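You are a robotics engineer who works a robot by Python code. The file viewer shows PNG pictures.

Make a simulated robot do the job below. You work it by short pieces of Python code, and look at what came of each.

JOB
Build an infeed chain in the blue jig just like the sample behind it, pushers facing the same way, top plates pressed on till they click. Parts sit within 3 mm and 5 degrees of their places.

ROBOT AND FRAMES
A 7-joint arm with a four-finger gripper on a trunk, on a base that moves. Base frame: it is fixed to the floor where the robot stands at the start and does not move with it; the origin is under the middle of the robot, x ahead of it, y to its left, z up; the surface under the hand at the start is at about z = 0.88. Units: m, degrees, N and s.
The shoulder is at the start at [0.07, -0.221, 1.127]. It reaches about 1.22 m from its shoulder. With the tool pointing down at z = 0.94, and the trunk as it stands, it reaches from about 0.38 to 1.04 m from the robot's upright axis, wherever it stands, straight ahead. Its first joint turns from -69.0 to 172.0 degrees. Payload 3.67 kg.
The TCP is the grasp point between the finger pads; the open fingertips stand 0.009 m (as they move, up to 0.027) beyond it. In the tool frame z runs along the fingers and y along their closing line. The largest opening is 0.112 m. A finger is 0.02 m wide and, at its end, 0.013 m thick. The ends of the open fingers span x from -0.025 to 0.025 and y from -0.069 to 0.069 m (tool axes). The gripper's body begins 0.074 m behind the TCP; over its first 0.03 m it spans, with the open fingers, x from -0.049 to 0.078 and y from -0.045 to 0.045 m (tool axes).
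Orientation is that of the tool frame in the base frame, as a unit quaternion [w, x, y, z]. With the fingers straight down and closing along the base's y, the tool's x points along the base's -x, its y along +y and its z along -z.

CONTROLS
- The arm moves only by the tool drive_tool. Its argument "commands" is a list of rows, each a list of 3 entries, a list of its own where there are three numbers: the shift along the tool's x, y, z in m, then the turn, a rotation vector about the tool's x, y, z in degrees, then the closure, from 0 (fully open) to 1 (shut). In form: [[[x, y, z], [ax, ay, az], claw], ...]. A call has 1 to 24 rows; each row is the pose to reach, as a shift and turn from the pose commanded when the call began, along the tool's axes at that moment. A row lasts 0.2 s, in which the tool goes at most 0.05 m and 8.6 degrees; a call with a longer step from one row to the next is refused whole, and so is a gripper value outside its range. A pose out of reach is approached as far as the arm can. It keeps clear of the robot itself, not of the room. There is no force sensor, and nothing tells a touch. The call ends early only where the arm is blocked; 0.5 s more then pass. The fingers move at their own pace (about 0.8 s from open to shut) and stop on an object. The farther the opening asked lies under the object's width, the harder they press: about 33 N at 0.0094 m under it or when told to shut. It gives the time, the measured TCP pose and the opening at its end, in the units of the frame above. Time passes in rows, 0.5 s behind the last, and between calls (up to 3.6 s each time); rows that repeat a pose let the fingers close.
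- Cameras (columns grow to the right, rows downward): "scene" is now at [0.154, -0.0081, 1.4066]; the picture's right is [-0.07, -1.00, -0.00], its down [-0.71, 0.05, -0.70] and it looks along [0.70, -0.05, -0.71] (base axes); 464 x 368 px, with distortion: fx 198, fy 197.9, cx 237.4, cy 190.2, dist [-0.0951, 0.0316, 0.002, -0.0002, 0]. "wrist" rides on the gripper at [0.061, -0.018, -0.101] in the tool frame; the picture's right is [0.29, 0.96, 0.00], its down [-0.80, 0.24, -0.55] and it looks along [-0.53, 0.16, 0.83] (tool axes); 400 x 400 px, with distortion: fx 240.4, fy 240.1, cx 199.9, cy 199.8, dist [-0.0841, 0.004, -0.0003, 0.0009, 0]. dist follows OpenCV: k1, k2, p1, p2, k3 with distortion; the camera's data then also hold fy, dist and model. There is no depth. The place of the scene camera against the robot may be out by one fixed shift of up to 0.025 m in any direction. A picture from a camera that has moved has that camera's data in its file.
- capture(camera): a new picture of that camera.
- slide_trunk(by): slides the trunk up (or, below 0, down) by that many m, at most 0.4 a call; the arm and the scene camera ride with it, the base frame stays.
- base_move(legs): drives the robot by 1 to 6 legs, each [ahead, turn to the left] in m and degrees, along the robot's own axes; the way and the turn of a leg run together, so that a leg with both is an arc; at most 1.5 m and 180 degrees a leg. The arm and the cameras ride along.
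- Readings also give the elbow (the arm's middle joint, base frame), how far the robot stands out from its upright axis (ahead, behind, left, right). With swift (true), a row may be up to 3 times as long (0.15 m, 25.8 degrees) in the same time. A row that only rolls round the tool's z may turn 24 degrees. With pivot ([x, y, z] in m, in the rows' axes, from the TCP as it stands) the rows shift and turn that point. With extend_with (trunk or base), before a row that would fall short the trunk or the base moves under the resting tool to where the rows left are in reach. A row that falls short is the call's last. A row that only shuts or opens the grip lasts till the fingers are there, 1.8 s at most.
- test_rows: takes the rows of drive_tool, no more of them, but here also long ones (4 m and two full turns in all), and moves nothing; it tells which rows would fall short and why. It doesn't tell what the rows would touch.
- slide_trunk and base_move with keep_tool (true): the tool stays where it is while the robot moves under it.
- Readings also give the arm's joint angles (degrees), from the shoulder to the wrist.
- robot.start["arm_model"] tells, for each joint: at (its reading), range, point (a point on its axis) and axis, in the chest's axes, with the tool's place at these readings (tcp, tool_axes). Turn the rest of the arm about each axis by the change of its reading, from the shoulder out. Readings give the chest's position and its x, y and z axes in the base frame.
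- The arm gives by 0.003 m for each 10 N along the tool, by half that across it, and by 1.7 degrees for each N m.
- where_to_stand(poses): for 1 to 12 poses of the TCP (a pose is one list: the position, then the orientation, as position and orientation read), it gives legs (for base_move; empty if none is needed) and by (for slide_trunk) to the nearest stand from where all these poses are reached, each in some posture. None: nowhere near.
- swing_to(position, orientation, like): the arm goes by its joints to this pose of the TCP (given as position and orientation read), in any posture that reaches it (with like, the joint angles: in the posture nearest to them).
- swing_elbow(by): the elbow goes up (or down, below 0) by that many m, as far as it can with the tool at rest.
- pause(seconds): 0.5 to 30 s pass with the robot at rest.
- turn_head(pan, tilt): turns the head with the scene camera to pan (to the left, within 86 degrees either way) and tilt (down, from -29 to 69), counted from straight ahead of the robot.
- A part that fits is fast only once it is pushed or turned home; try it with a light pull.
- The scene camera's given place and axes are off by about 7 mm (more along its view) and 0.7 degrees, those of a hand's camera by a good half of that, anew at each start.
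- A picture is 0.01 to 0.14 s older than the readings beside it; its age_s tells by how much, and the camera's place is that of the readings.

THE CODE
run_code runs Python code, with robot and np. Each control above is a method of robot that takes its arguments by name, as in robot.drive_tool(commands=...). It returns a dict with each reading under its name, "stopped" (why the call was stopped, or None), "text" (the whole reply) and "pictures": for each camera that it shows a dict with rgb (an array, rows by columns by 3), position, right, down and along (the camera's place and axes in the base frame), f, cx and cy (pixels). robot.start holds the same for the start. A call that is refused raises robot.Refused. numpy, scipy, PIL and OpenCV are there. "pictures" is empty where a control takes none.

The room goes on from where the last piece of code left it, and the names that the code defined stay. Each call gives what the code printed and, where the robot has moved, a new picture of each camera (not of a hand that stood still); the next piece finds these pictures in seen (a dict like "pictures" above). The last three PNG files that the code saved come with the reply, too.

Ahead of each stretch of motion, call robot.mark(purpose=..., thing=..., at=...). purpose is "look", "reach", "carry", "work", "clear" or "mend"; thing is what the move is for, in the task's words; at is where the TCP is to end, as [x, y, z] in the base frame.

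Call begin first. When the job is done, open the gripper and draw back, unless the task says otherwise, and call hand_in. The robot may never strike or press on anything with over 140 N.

Request:
begin()

```text
The code runs in /workdir/runs/start0.
time_s: 0.0
position: [0.4952, -0.4688, 1.1198]
orientation: [0.001, 0.0, 1.0, -0.001]
grip_width: 0.1119
joint angles: [169.6, -1.2, -33.6, 123.8, 9.0, -48.5, -39.0]
elbow: [0.1924, -0.2325, 1.6339]
trunk travel left (down, up): [-0.575, 0.265]
robot x, y, heading: [0.0013, -0.0007, 0.3]
stands out: [0.565, 0.28, 0.3, 0.546]
chest position: [-0.0005, -0.0014, 1.1267]
chest axes: [[1.0, 0.0, -0.0001], [0.0, 1.0, 0.0004], [0.0001, -0.0004, 1.0]]
head pan, tilt: [-4.2, 45.5]
at 0 s; pictures: scene, wrist
```

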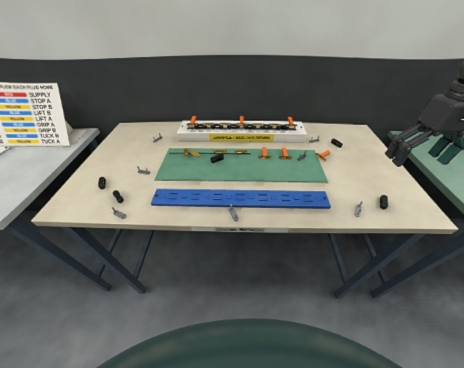

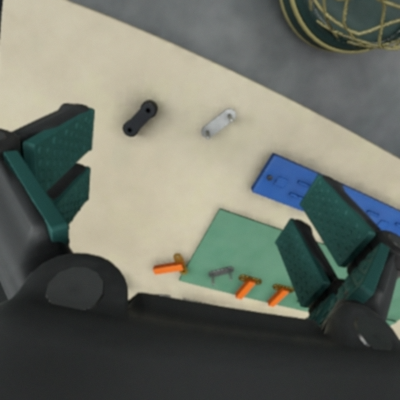

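```python
import numpy as np, cv2
from PIL import Image
s=robot.start
for k,v in s.items():
    if k!='pictures': print(k,':',v)
for c,p in s['pictures'].items():
    print(c,{k:v for k,v in p.items() if k!='rgb'})
im=s['pictures']['scene']['rgb']
Image.fromarray(im[100:245,80:410]).resize((330*5,145*5),Image.BICUBIC).save('a.png')
Image.fromarray(s['pictures']['wrist']['rgb']).resize((1200,1200),Image.BICUBIC).save('b.png')
```

```text
stopped : None
text : time_s: 0.0
position: [0.4952, -0.4688, 1.1198]
orientation: [0.001, 0.0, 1.0, -0.001]
grip_width: 0.1119
joint angles: [169.6, -1.2, -33.6, 123.8, 9.0, -48.5, -39.0]
elbow: [0.1924, -0.2325, 1.6339]
trunk travel left (down, up): [-0.575, 0.265]
robot x, y, heading: [0.0013, -0.0007, 0.3]
stands out: [0.565, 0.28, 0.3, 0.546]
chest position: [-0.0005, -0.0014, 1.1267]
chest axes: [[1.0, 0.0, -0.0001], [0.0, 1.0, 0.0004], [0.0001, -0.0004, 1.0]]
head pan, tilt: [-4.2, 45.5]
time_s : 0.0
position : [0.4952, -0.4688, 1.1198]
orientation : [0.001, 0.0, 1.0, -0.001]
grip_width : 0.1119
joint angles : [169.6, -1.2, -33.6, 123.8, 9.0, -48.5, -39.0]
elbow : [0.1924, -0.2325, 1.6339]
trunk travel left (down, up) : [-0.575, 0.265]
robot x, y, heading : [0.0013, -0.0007, 0.3]
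stands out : [0.565, 0.28, 0.3, 0.546]
chest position : [-0.0005, -0.0014, 1.1267]
chest axes : [[1.0, 0.0, -0.0001], [0.0, 1.0, 0.0004], [0.0001, -0.0004, 1.0]]
head pan, tilt : [-4.2, 45.5]
arm_model : {'at': [169.6, -1.19, -33.6, 123.84, 8.98, -48.46, -39.0], 'range': [[-66.0, 170.0], [-23.0, 147.0], [-147.0, 147.0], [2.0, 144.0], [-164.0, 164.0], [-115.0, 115.0], [-172.0, 172.0]], 'point': [[0.0699, -0.1358, 0.0001], [0.0699, -0.2211, 0.0002], [0.098, -0.2178, 0.1536], [0.1937, -0.2303, 0.5064], [0.3053, -0.3134, 0.4317], [0.4952, -0.4672, 0.2153], [0.4952, -0.4672, 0.1603]], 'axis': [[0.0, -1.0, 0.0004], [0.9836, -0.0001, -0.1805], [0.1804, 0.0211, 0.9834], [0.5412, 0.8327, -0.1171], [0.5817, -0.4713, -0.6629], [-0.6294, -0.7771, 0.0002], [0.0001, -0.0004, -1.0]], 'slides': [False, False, False, False, False, False, False], 'tcp': [0.4952, -0.4673, -0.0062], 'tool_axes': [[-1.0, 0.0001, -0.0001], [0.0001, 1.0, -0.0004], [0.0001, -0.0004, -1.0]]}
scene {'position': array([ 0.154 , -0.0081,  1.4066]), 'right': array([-7.280e-02, -9.974e-01, -4.000e-04]), 'down': array([-0.7115,  0.0522, -0.7007]), 'along': array([ 0.6989, -0.0507, -0.7135]), 'f': 198.0, 'cx': 237.4, 'cy': 190.2, 'fy': 197.9, 'dist': array([-0.0951,  0.0316,  0.002 , -0.0002,  0.    ]), 'model': 'radial', 'age_s': 0.051}
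wrist {'position': array([ 0.4349, -0.4856,  1.2207]), 'right': array([-0.2882,  0.9575,  0.    ]), 'down': array([0.7969, 0.2399, 0.5544]), 'along': array([ 0.5309,  0.1598, -0.8322]), 'f': 240.4, 'cx': 199.9, 'cy': 199.8, 'fy': 240.1, 'dist': array([-0.0841,  0.004 , -0.0003,  0.0009,  0.    ]), 'model': 'radial', 'age_s': 0.025}
at 0 s; pictures: a.png, b.png
```

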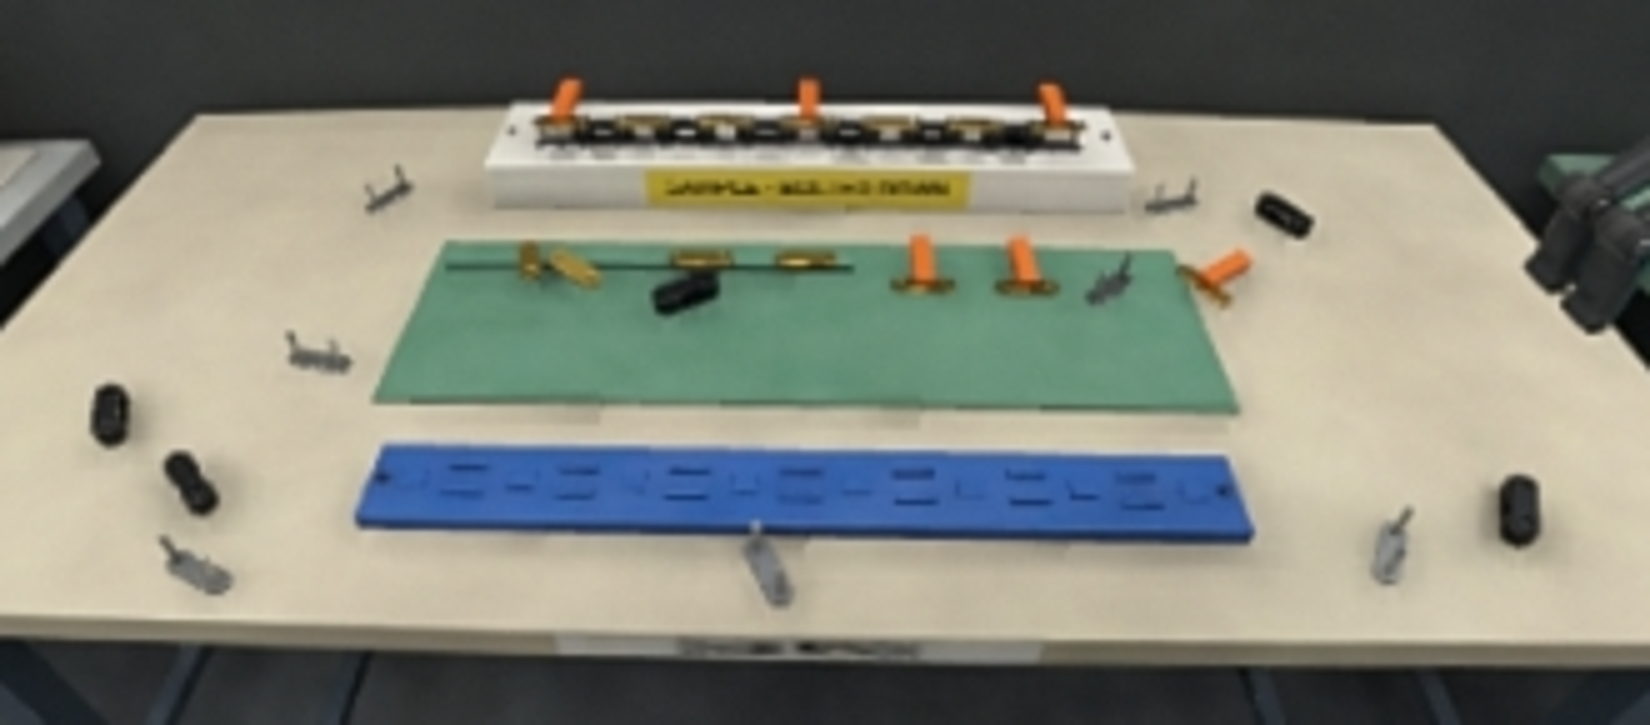

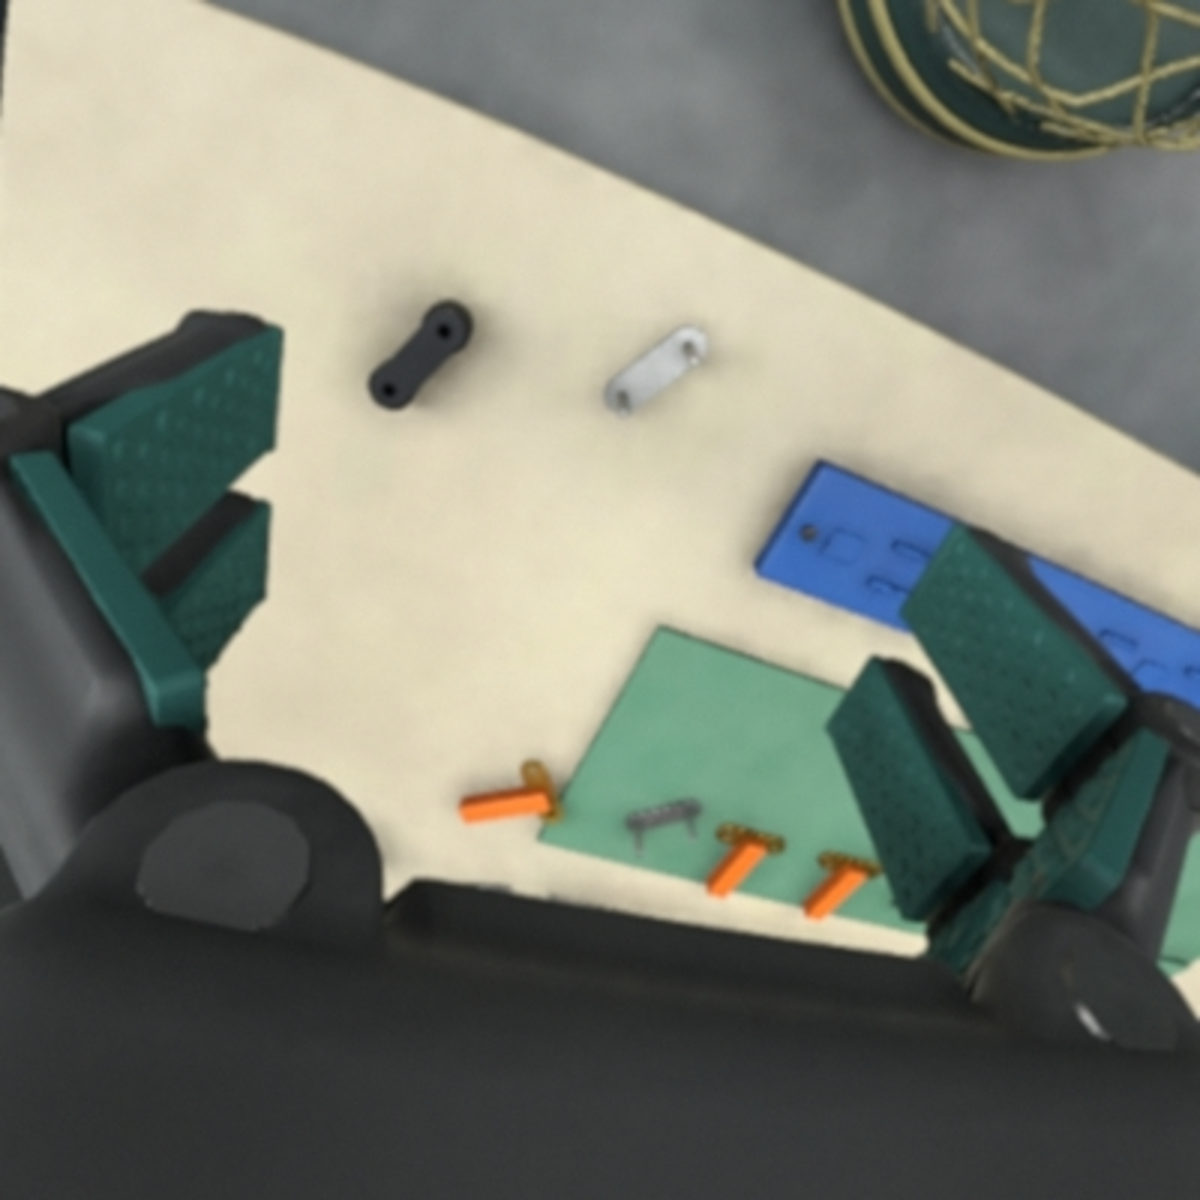

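```python
from scipy.spatial.transform import Rotation as Rot
def cap(cam,n=1):
    ps=[robot.capture(camera=cam) for i in range(n)]
    p=dict(ps[-1]['pictures'][cam]); p['rgb']=np.mean([q['pictures'][cam]['rgb'].astype(float) for q in ps],0)
    p['read']={k:v for k,v in ps[-1].items() if k not in('pictures','text')}
    return p
def Rc(p): return np.array([p['right'],p['down'],p['along']]).T
def Kc(p): return np.array([[p['f'],0,p['cx']],[0,p['fy'],p['cy']],[0,0,1.]])
def proj(p,X):
    X=np.asarray(X,float); sh=X.shape[:-1]
    c=(X.reshape(-1,3)-p['position'])@Rc(p)
    x=c[:,0]/c[:,2];y=c[:,1]/c[:,2];k1,k2,p1,p2,k3=p['dist'];r2=x*x+y*y
    d=1+k1*r2+k2*r2*r2+k3*r2**3
    xd=x*d+2*p1*x*y+p2*(r2+2*x*x); yd=y*d+p1*(r2+2*y*y)+2*p2*x*y
    return np.stack([p['f']*xd+p['cx'],p['fy']*yd+p['cy']],-1).reshape(sh+(2,))
def ray(p,uv):
    uv=np.asarray(uv,float).reshape(-1,1,2)
    n=cv2.undistortPointsIter(uv,Kc(p),np.array(p['dist']),None,None,(3,50,1e-9)).reshape(-1,2)
    d=np.c_[n,np.ones(len(n))]@Rc(p).T
    return d/np.linalg.norm(d,axis=1)[:,None]
def onz(p,uv,z):
    d=ray(p,uv); t=(z-p['position'][2])/d[:,2]
    r=p['position']+d*t[:,None]
    return r[0] if len(r)==1 else r
def u8(a): return np.clip(a,0,255).astype(np.uint8)
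def crop(p,x0,y0,x1,y1,s,name,gam=1):
    a=p['rgb'][y0:y1,x0:x1].astype(np.float32)
    a=cv2.resize(a,None,fx=s,fy=s,interpolation=cv2.INTER_CUBIC)
    a=255*(np.clip(a,0,255)/255)**gam
    Image.fromarray(u8(a)).save(name)
def ortho(p,xr,yr,z,res,name=None,grid=0.05,gam=1):
    # picture up = +x, picture left = +y
    xs=np.arange(xr[1],xr[0],-res); ys=np.arange(yr[1],yr[0],-res)
    Y,X=np.meshgrid(ys,xs)
    uv=proj(p,np.stack([X,Y,np.full_like(X,z)],-1)).astype(np.float32)
    a=cv2.remap(p['rgb'].astype(np.float32),uv[...,0],uv[...,1],cv2.INTER_CUBIC)
    a=u8(255*(np.clip(a,0,255)/255)**gam).copy()
    if grid:
        for x in np.arange(np.ceil(xr[0]/grid)*grid,xr[1],grid):
            r=int(round((xr[1]-x)/res)); cv2.line(a,(0,r),(12,r),(255,0,0),1); cv2.putText(a,'%.3f'%x,(14,r+4),0,0.4,(255,0,0),1)
            for y in np.arange(np.ceil(yr[0]/grid)*grid,yr[1],grid):
                c=int(round((yr[1]-y)/res)); cv2.drawMarker(a,(c,r),(255,0,0),cv2.MARKER_CROSS,5,1)
        for y in np.arange(np.ceil(yr[0]/grid)*grid,yr[1],grid):
            c=int(round((yr[1]-y)/res)); cv2.line(a,(c,0),(c,12),(255,0,0),1); cv2.putText(a,'%.3f'%y,(c-18,24),0,0.4,(255,0,0),1)
    if name: Image.fromarray(a).save(name)
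    return a
S0=cap('scene',8); W0=cap('wrist',4)
print(S0['read'])
crop(S0,0,50,464,300,4,'a.png')
ortho(S0,(0.35,1.1),(-0.7,0.65),0.88,0.0008,'b.png')
crop(S0,170,110,315,170,12,'c.png')
```

```text
{'stopped': None, 'taken': ''}
at 0 s; pictures: a.png, b.png, c.png
```

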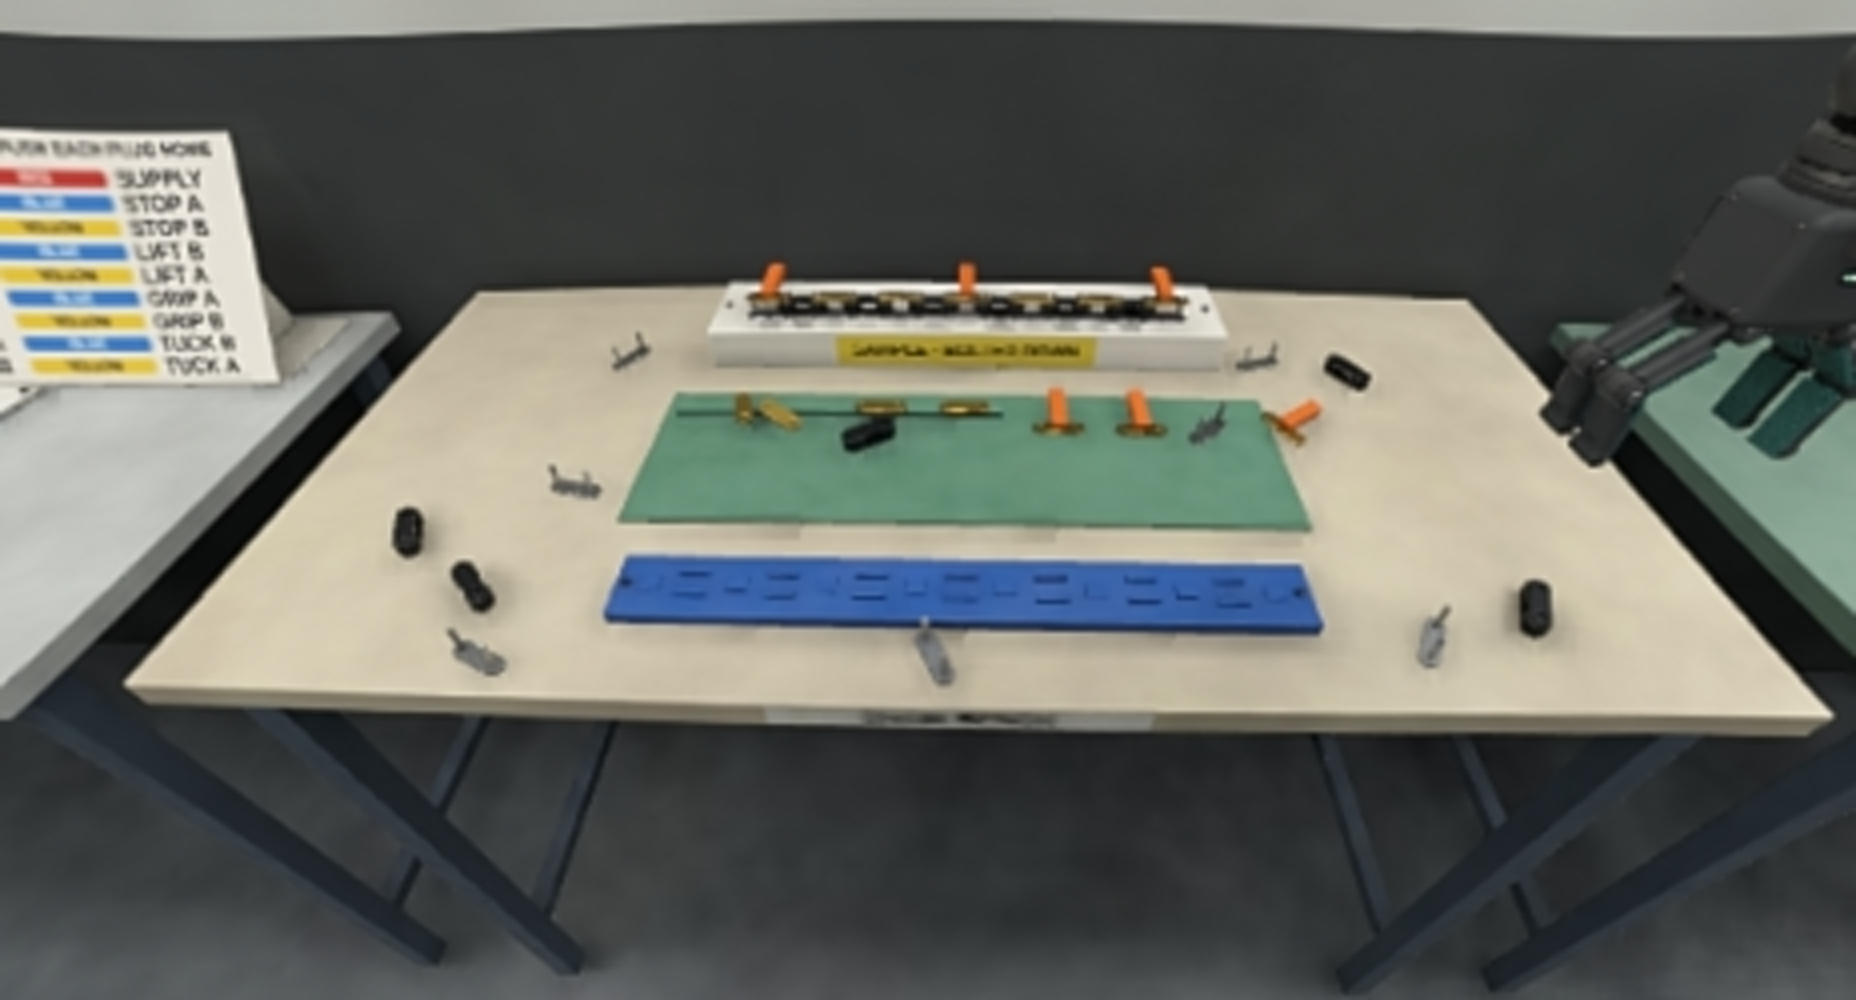

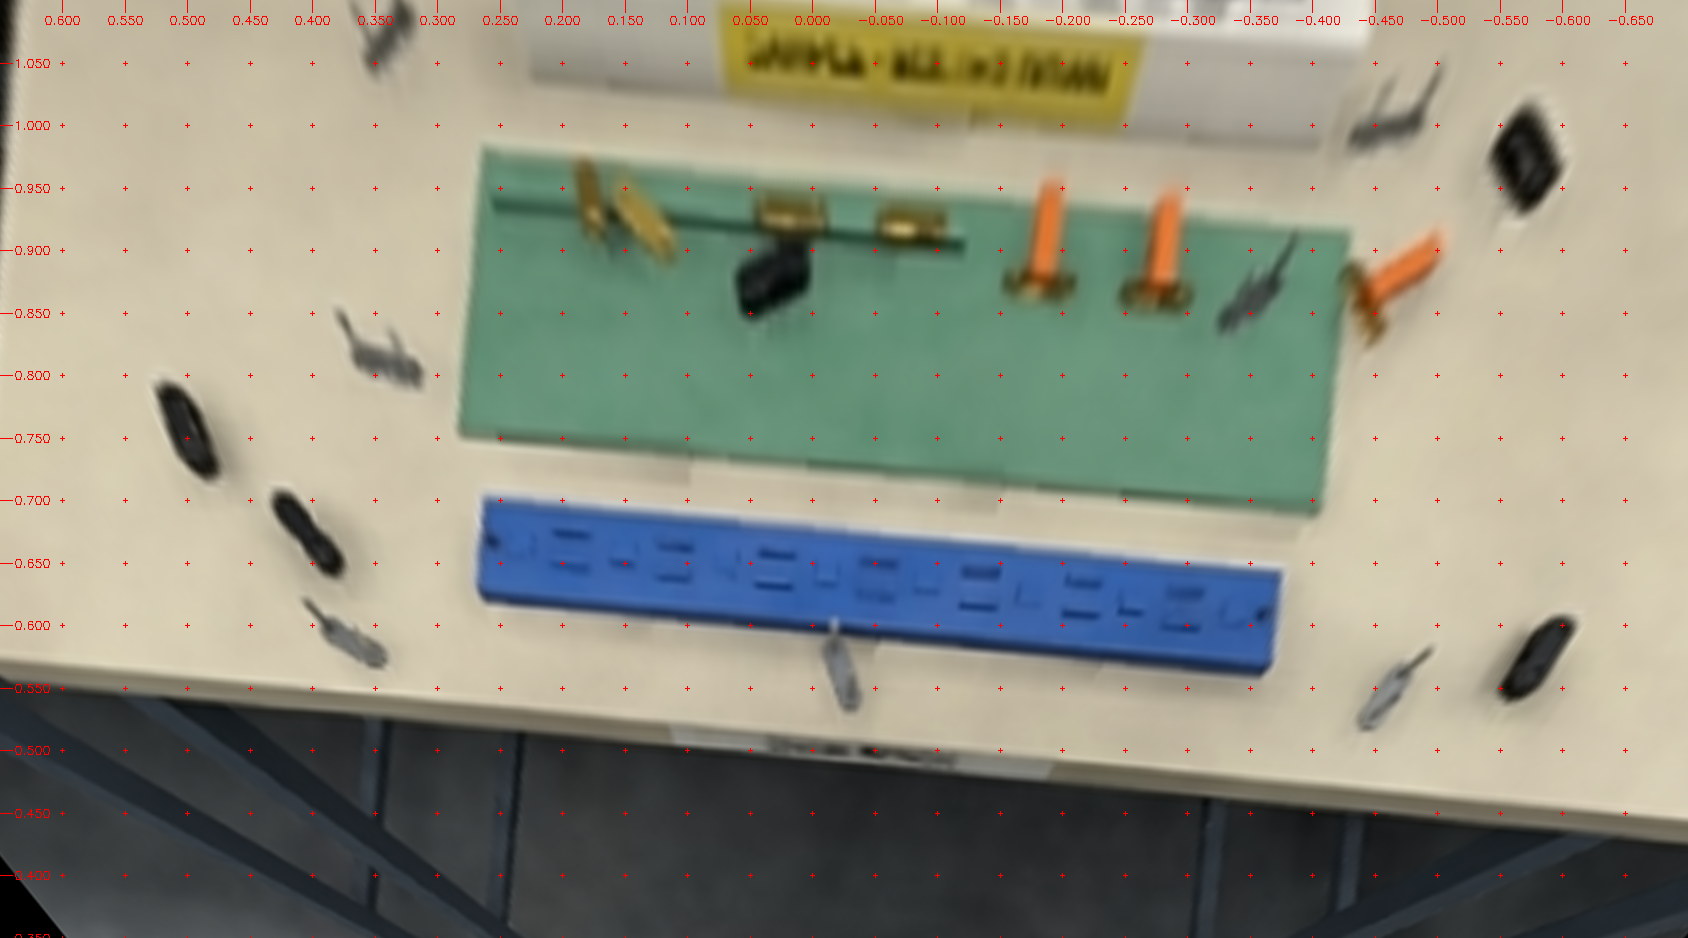

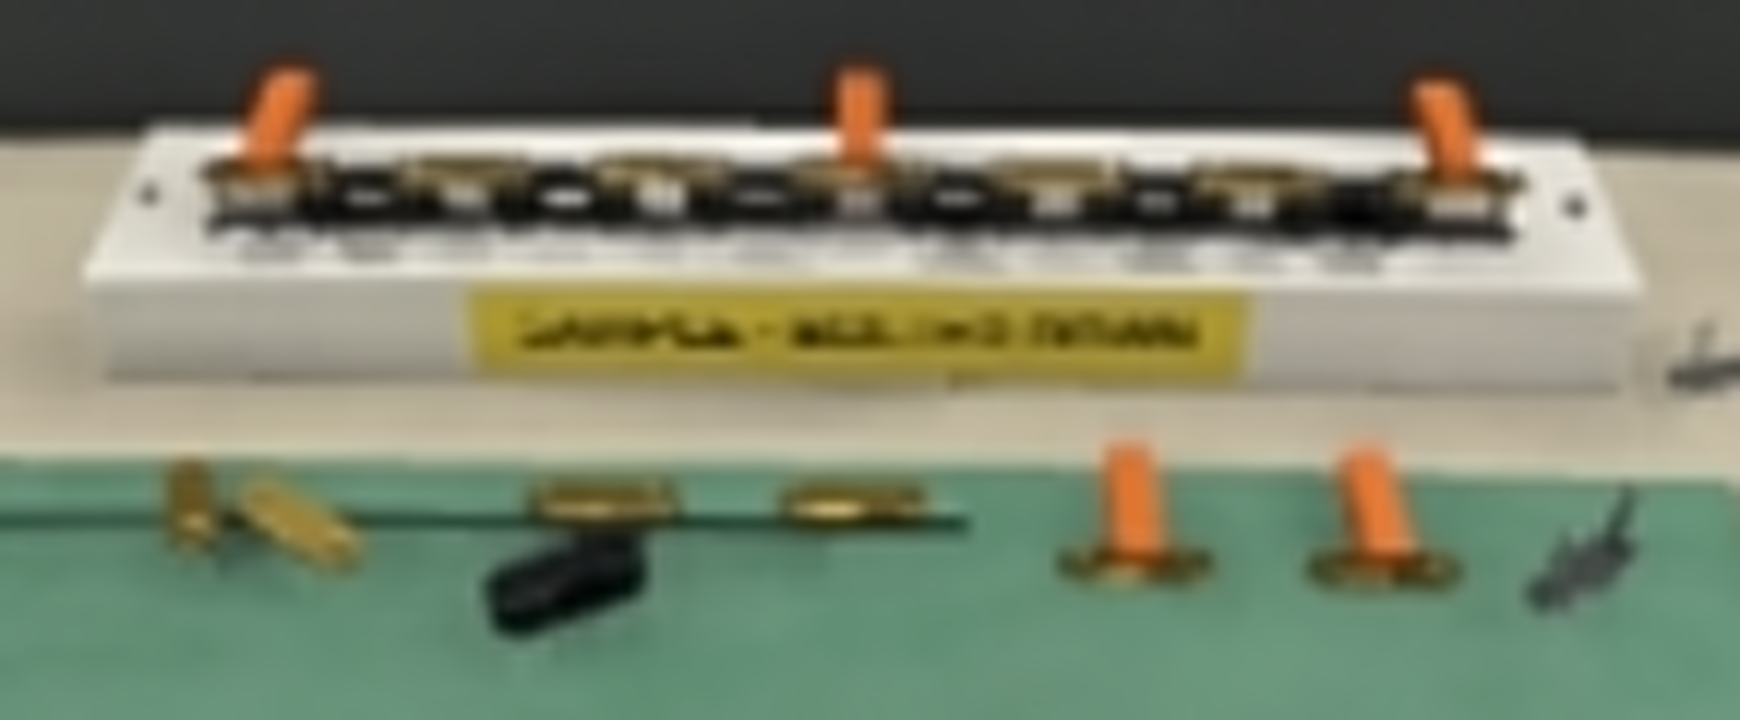

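```python
crop(S0,0,0,464,368,4,'a.png',0.7)
tiles=[]
for (u,v) in [(102,183),(118,196),(217,158),(337,143),(384,202),(119,213),(234,213),(358,209),(143,171),(158,138),(314,139),(302,156),(323,156),(284,153),(190,153)]:
    a=S0['rgb'][v-12:v+12,u-12:u+12].astype(np.float32)
    tiles.append(u8(255*(np.clip(cv2.resize(a,None,fx=14,fy=14,interpolation=cv2.INTER_CUBIC),0,255)/255)**0.6))
Image.fromarray(np.vstack([np.hstack(tiles[i*5:i*5+5]) for i in range(3)])).save('b.png')
print('table',onz(S0,[[31,221],[458,229],[367,125],[119,123]],0.88))
print('sample base',onz(S0,[[178.5,141.5],[305,142]],0.88))
for z in (0.91,0.92,0.93,0.94): print(z,onz(S0,[[177,132.5],[306.5,134],[182,120.5],[301,121.5]],z).round(3).tolist())
crop(W0,60,80,400,330,5,'c.png',0.8)
```

```text
table [[ 0.57580167  0.67487615  0.88      ]
 [ 0.43801214 -0.76559608  0.88      ]
 [ 1.15611307 -0.8515423   0.88      ]
 [ 1.28533383  0.61936261  0.88      ]]
sample base [[ 1.03352138  0.22416376  0.88      ]
 [ 0.98360557 -0.40840933  0.88      ]]
0.91 [[1.071, 0.231, 0.91], [1.01, -0.418, 0.91], [1.204, 0.224, 0.91], [1.146, -0.432, 0.91]]
0.92 [[1.053, 0.226, 0.92], [0.993, -0.41, 0.92], [1.183, 0.219, 0.92], [1.126, -0.424, 0.92]]
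0.93 [[1.034, 0.222, 0.93], [0.975, -0.401, 0.93], [1.162, 0.214, 0.93], [1.106, -0.415, 0.93]]
0.94 [[1.016, 0.217, 0.94], [0.958, -0.393, 0.94], [1.141, 0.21, 0.94], [1.086, -0.407, 0.94]]
at 0 s; pictures: a.png, b.png, c.png
```

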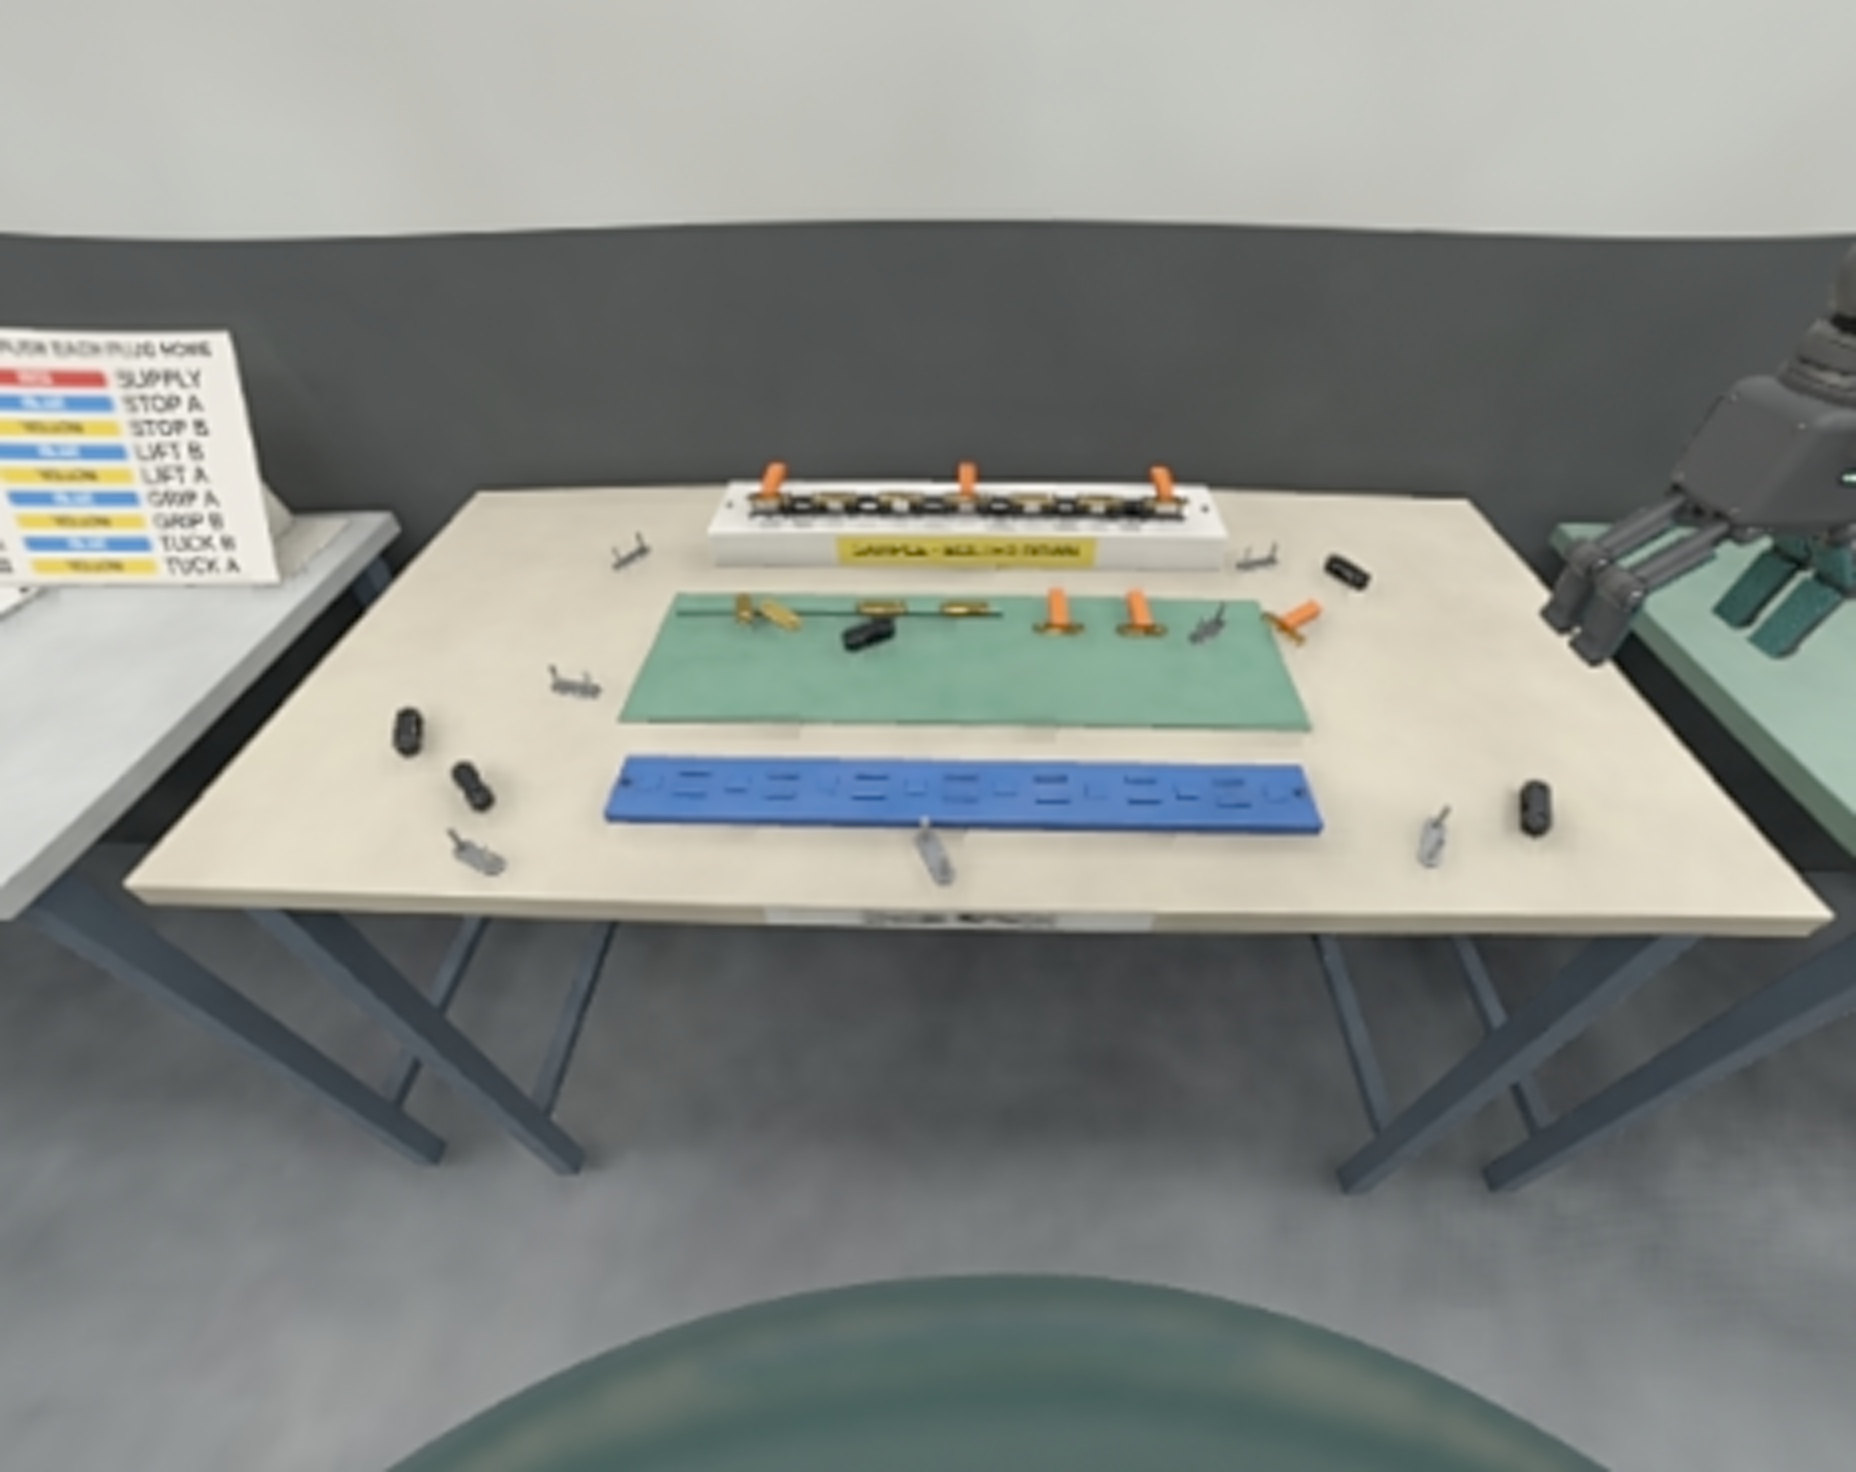

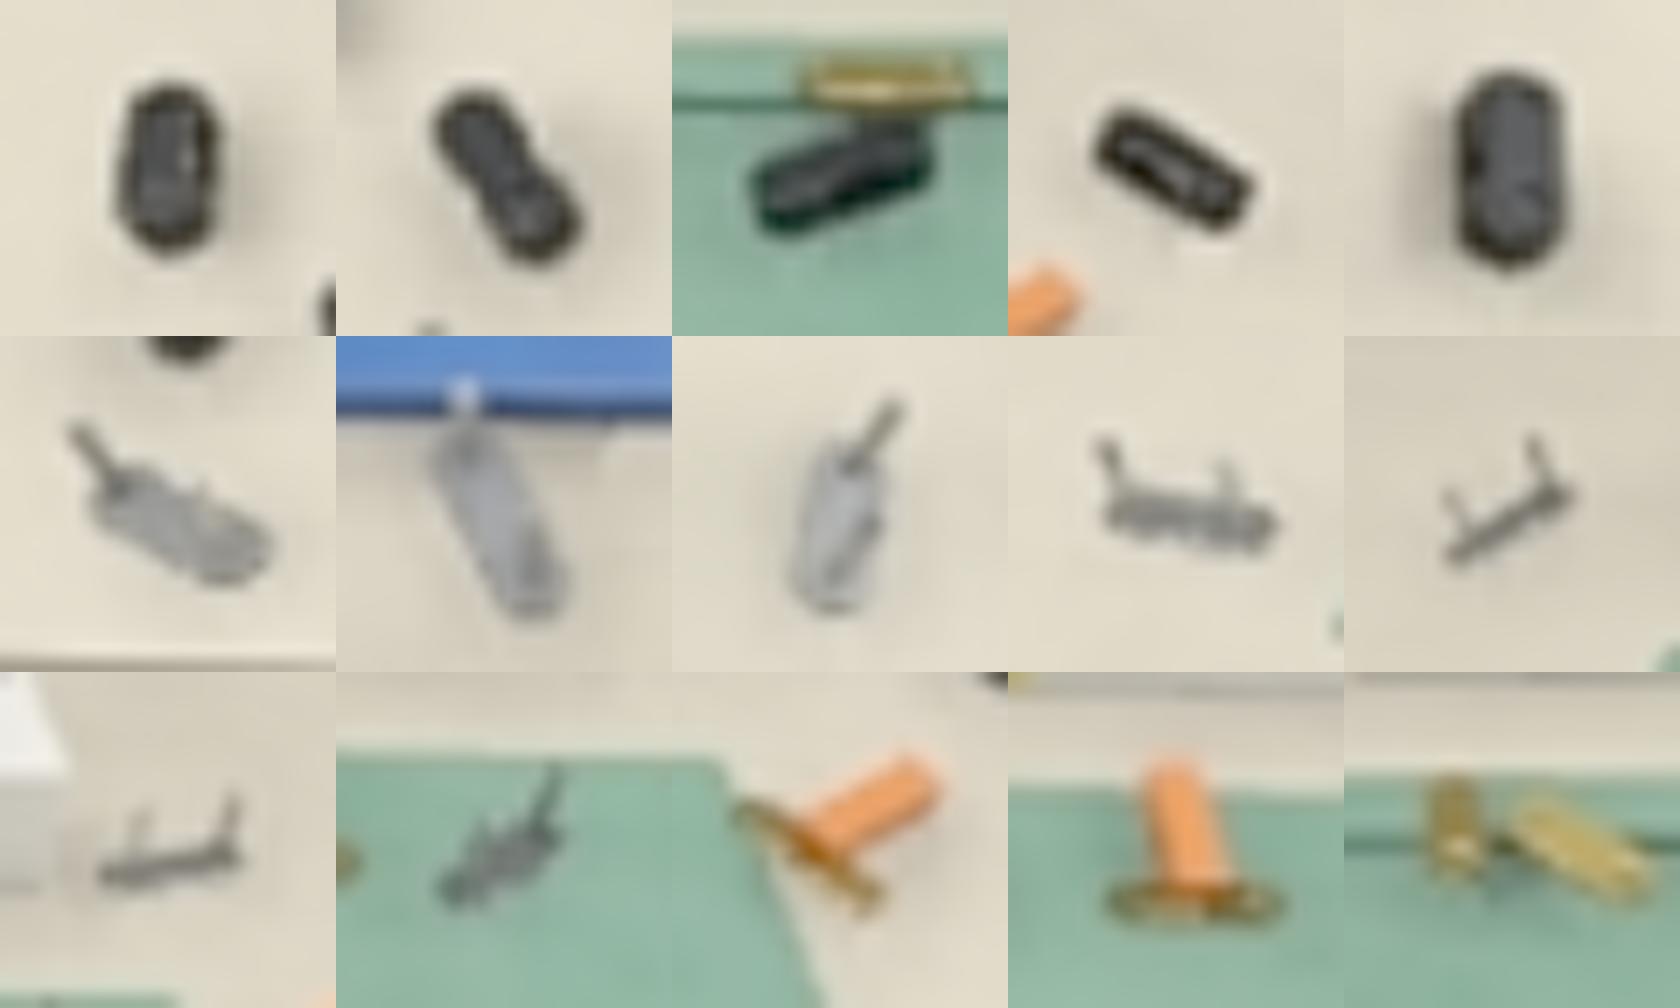

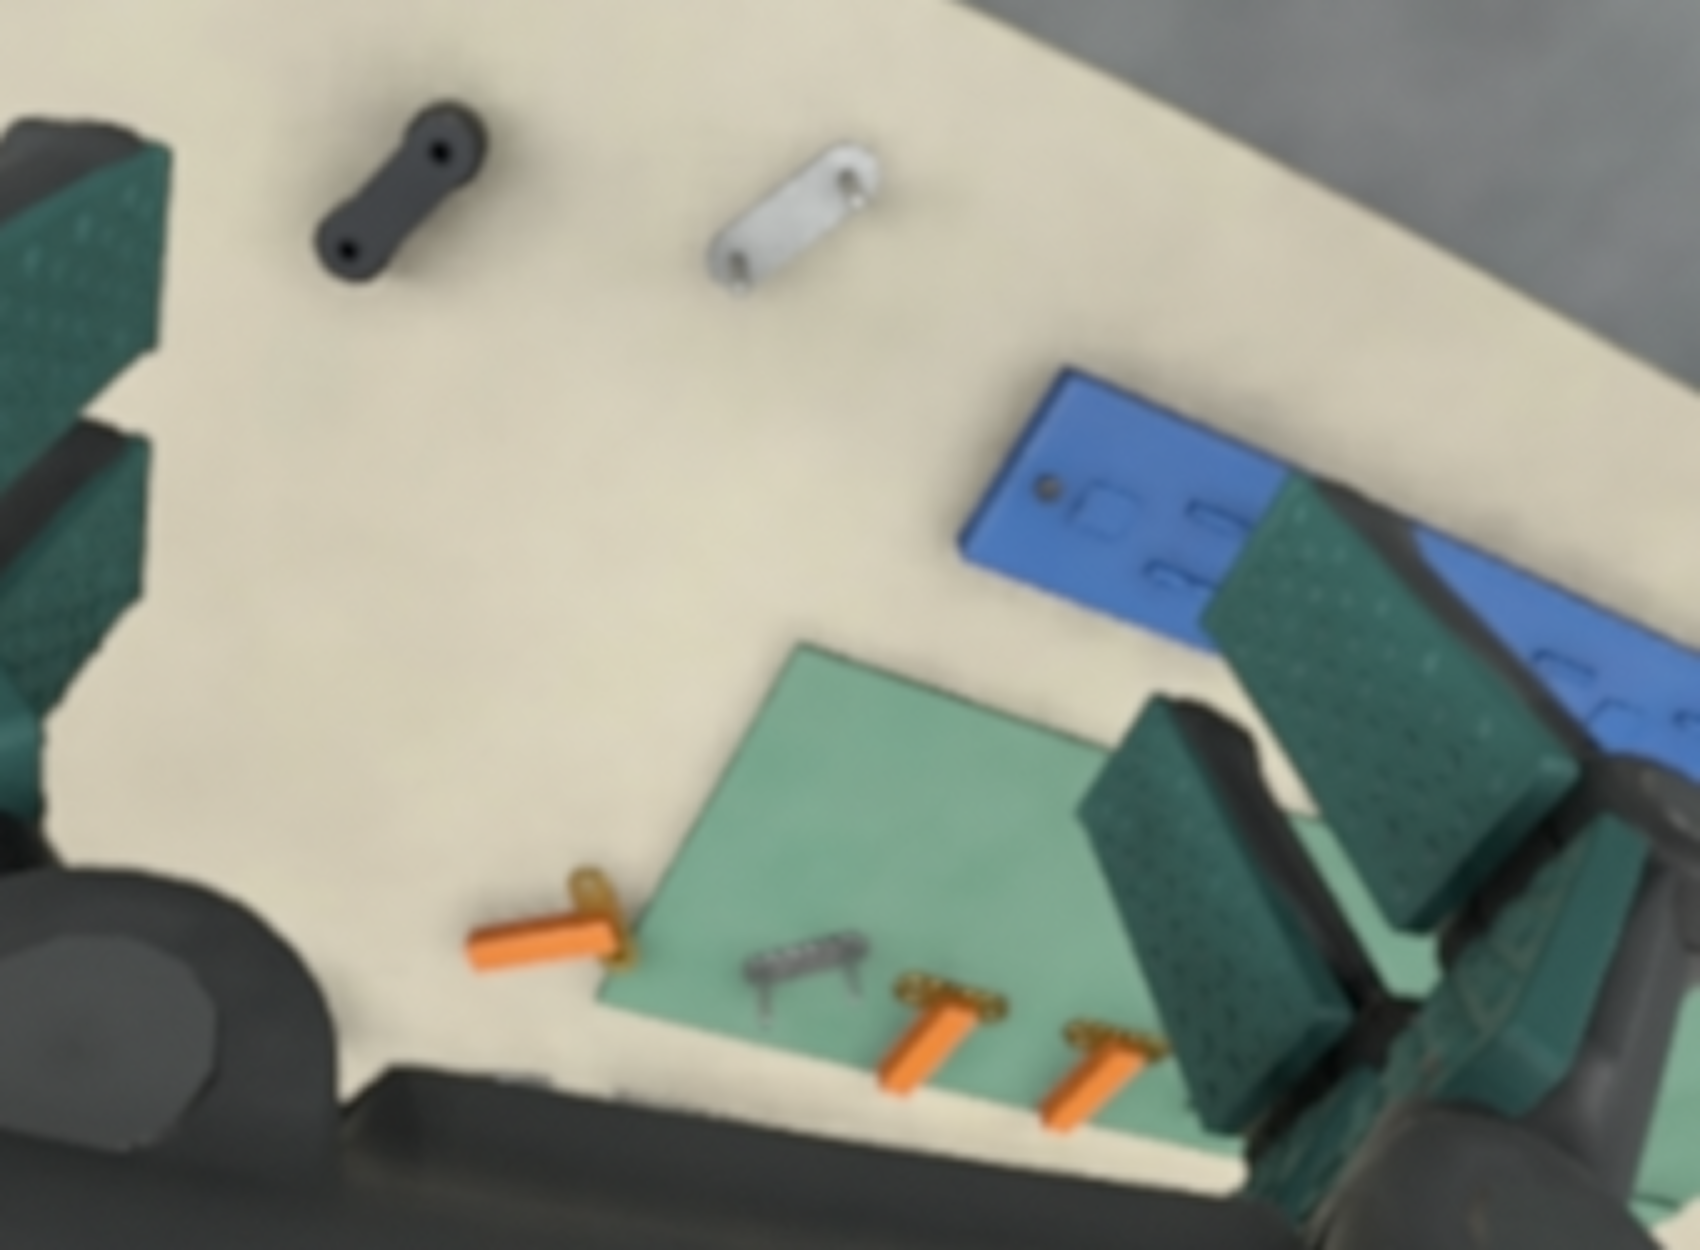

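```python
AM=s['arm_model']
def fk(q,all=False):
    T=np.eye(4); pts=[]
    for i in range(7):
        ax=np.array(AM['axis'][i]);ax=ax/np.linalg.norm(ax);pt=np.array(AM['point'][i])
        pts.append(T[:3,:3]@pt+T[:3,3])
        R=Rot.from_rotvec(ax*np.radians(q[i]-AM['at'][i])).as_matrix()
        M=np.eye(4);M[:3,:3]=R;M[:3,3]=pt-R@pt;T=T@M
    p=T[:3,:3]@np.array(AM['tcp'])+T[:3,3];R=T[:3,:3]@np.array(AM['tool_axes']).T
    return (p,R,np.array(pts)) if all else (p,R)
def Rdown(psi):
    c,s_=np.cos(np.radians(psi)),np.sin(np.radians(psi))
    return np.array([[c,s_,0],[s_,-c,0],[0,0,-1.]]).T
def quat(R):
    q=Rot.from_matrix(R).as_quat(); return [float(q[3]),float(q[0]),float(q[1]),float(q[2])]
def Rq(q): return Rot.from_quat([q[1],q[2],q[3],q[0]]).as_matrix()
print(Rdown(180).round(2),quat(Rdown(180)))
from scipy.optimize import least_squares
lo=np.array(AM['range'])[:,0];hi=np.array(AM['range'])[:,1]
def ik(p,R,stand,q0=None):
    bx,by,h,cz=stand
    Rb=Rot.from_euler('z',h,degrees=True).as_matrix()
    pl=Rb.T@(np.array(p)-[bx,by,cz]);Rl=Rb.T@R
    q0=np.array(AM['at'] if q0 is None else q0)
    def f(q):
        a,b=fk(q); return np.r_[(a-pl)*1000,Rot.from_matrix(b@Rl.T).as_rotvec()*300,(q-q0)*0.003]
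    r=least_squares(f,np.clip(q0,lo+.1,hi-.1),bounds=(lo,hi),max_nfev=60)
    return r.x,np.linalg.norm(r.fun[:6])
G={'P1':(0.54,-0.455,148),'P2':(0.555,-0.025,195),'P3':(0.58,0.365,62),'P4':(0.81,0.34,70),'P5':(1.06,0.34,145),'P6':(0.995,-0.46,105),'B1':(0.565,-0.575,140),'B2':(0.96,-0.56,45),'B4':(0.745,0.49,200),'J1':(0.655,0.19,85),'J4':(0.63,-0.05,85),'J7':(0.61,-0.29,85)}
poses=[[v[0],v[1],0.915]+quat(Rdown(v[2])) for v in G.values()]
try: print(robot.where_to_stand(poses=poses)['text'])
except Exception as e: print(e)
for stand in [(0.12,0.01,12,1.127),(0.15,0.02,15,1.127),(0.15,0.02,15,1.25)]:
    print(stand)
    for k,v in G.items():
        q,e=ik([v[0],v[1],0.915],Rdown(v[2]),stand); print(k,q.round(0),round(e,2),fk(q,True)[2][3].round(2))
```

```text
[[-1.  0.  0.]
 [ 0.  1.  0.]
 [ 0.  0. -1.]] [0.0, 6.123233995736766e-17, 1.0, 0.0]
legs: [[0.0, 45.0], [0.3182, 0.0], [0.0, -45.0]]
by: -0.3
(0.12, 0.01, 12, 1.127)
P1 [161.  15. -52. 141.  21. -16. -29.] 0.0 [ 0.25 -0.38  0.46]
P2 [156.   4.  19. 144. -36. -19.  47.] 15.2 [ 0.32 -0.24  0.46]
P3 [149. -23.  39. 108.   1. -34. 172.] 24.69 [0.33 0.   0.39]
P4 [136. -23.  21.  86.   1. -46. 152.] 0.0 [ 0.42 -0.01  0.32]
P5 [107. -23.  -5.  32.  12. -74.  64.] 0.0 [ 0.54 -0.02  0.1 ]
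P6 [125.   9. -40.  81.  35. -54.  33.] 0.0 [ 0.5  -0.32  0.27]
B1 [158.  21. -59. 128.  20. -24. -28.] 0.0 [ 0.26 -0.44  0.43]
B2 [117.   9. -57.  80.  53. -63.  76.] 0.01 [ 0.53 -0.33  0.21]
B4 [126. -23.  40.  72. -25. -56.  48.] 0.0 [0.47 0.   0.25]
J1 [154. -23.  22. 119.  20. -29. 120.] 0.0 [ 0.31 -0.01  0.41]
J4 [157. -23.  -2. 139.  55. -27.  63.] 0.0 [ 0.29 -0.02  0.43]
J7 [148. -10. -35. 143.  62. -29.  21.] 0.0 [ 0.37 -0.15  0.42]
(0.15, 0.02, 15, 1.127)
P1 [165.  18. -60. 143.  18. -15. -32.] 0.0 [ 0.21 -0.41  0.46]
P2 [154.  10.  20. 144. -43. -26.  55.] 50.09 [ 0.33 -0.3   0.45]
P3 [152. -23.  38. 113.   4. -31. 172.] 20.01 [0.31 0.   0.4 ]
P4 [140. -23.  18.  93.   7. -42. 149.] 0.0 [ 0.4  -0.01  0.34]
P5 [115. -23.  -6.  49.  17. -66.  61.] 0.01 [ 0.52 -0.02  0.17]
P6 [128.  12. -43.  87.  35. -51.  29.] 0.0 [ 0.48 -0.35  0.29]
B1 [163.  24. -67. 130.  18. -23. -31.] 0.0 [ 0.22 -0.46  0.44]
B2 [121.  13. -57.  85.  51. -59.  73.] 0.01 [ 0.51 -0.36  0.24]
B4 [131. -23.  36.  80. -17. -50.  46.] 0.0 [0.44 0.   0.29]
J1 [157. -23.  21. 125.  26. -27. 115.] 0.0 [ 0.29 -0.01  0.42]
J4 [158.  -9.   1. 144.  31. -16.  84.] 2.9 [ 0.3  -0.14  0.46]
J7 [161.  11. -32. 144.   4. -16.  72.] 20.95 [ 0.27 -0.34  0.47]
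(0.15, 0.02, 15, 1.25)
P1 [158.  36. -54. 141.  16.   3. -31.] 0.0 [ 0.24 -0.55  0.37]
P2 [139. -13.   8. 144. -57.   5.  71.] 34.85 [ 0.43 -0.1   0.36]
P3 [131. -20.  42. 111. 135.  28.  37.] 0.0 [ 0.45 -0.02  0.3 ]
P4 [128. -23.  18.  91.  -1. -33. 155.] 0.0 [ 0.46 -0.01  0.27]
P5 [106. -22.  -6.  47.  14. -59.  63.] 0.01 [ 0.54 -0.03  0.1 ]
P6 [119.  15. -38.  86.  39. -43.  26.] 0.0 [ 0.52 -0.38  0.22]
B1 [158.  38. -62. 128.  19. -10. -32.] 0.0 [ 0.23 -0.57  0.35]
B2 [115.  18. -48.  84.  50. -49.  73.] 0.0 [ 0.52 -0.41  0.19]
B4 [119. -23.  35.  78. -30. -45.  54.] 0.0 [0.49 0.   0.21]
J1 [141. -23.  20. 123.  19. -13. 121.] 0.0 [ 0.4  -0.01  0.35]
J4 [139. -23.  -6. 142. 102. -22.  18.] 0.0 [ 0.42 -0.02  0.34]
J7 [138.  11. -30. 144. 112. -13. -33.] 6.93 [ 0.43 -0.34  0.36]
at 0 s; pictures: scene, wrist
```

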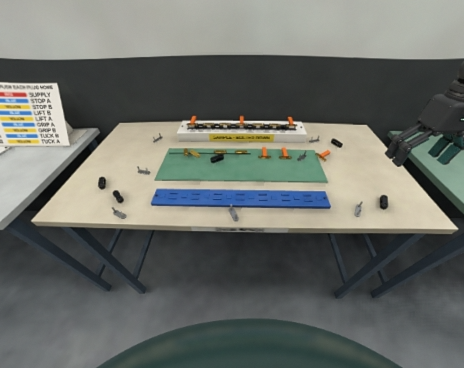

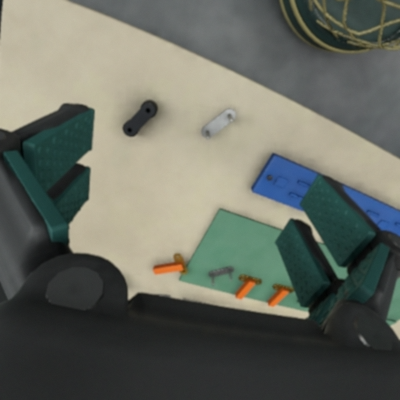

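```python
robot.mark(purpose="look",thing="the sixth black chain link",at=[0.495,-0.469,1.12])
r=robot.turn_head(pan=48,tilt=35)
print(r['text'])
S1=cap('scene',4)
crop(S1,0,0,464,368,4,'a.png',0.8)
```

```text
time_s: 1.6
position: [0.4952, -0.4688, 1.1198]
orientation: [0.001, 0.0, 1.0, -0.001]
grip_width: 0.1119
joint angles: [169.6, -1.2, -33.6, 123.8, 9.0, -48.5, -39.0]
elbow: [0.1924, -0.2325, 1.6339]
trunk travel left (down, up): [-0.575, 0.265]
robot x, y, heading: [0.0013, -0.0007, 0.3]
stands out: [0.565, 0.28, 0.3, 0.546]
chest position: [-0.0005, -0.0014, 1.1267]
chest axes: [[1.0, 0.0, -0.0001], [0.0, 1.0, 0.0004], [0.0001, -0.0004, 1.0]]
head pan, tilt: [48.1, 35.0]
at 2 s; pictures: scene, wrist, a.png
```

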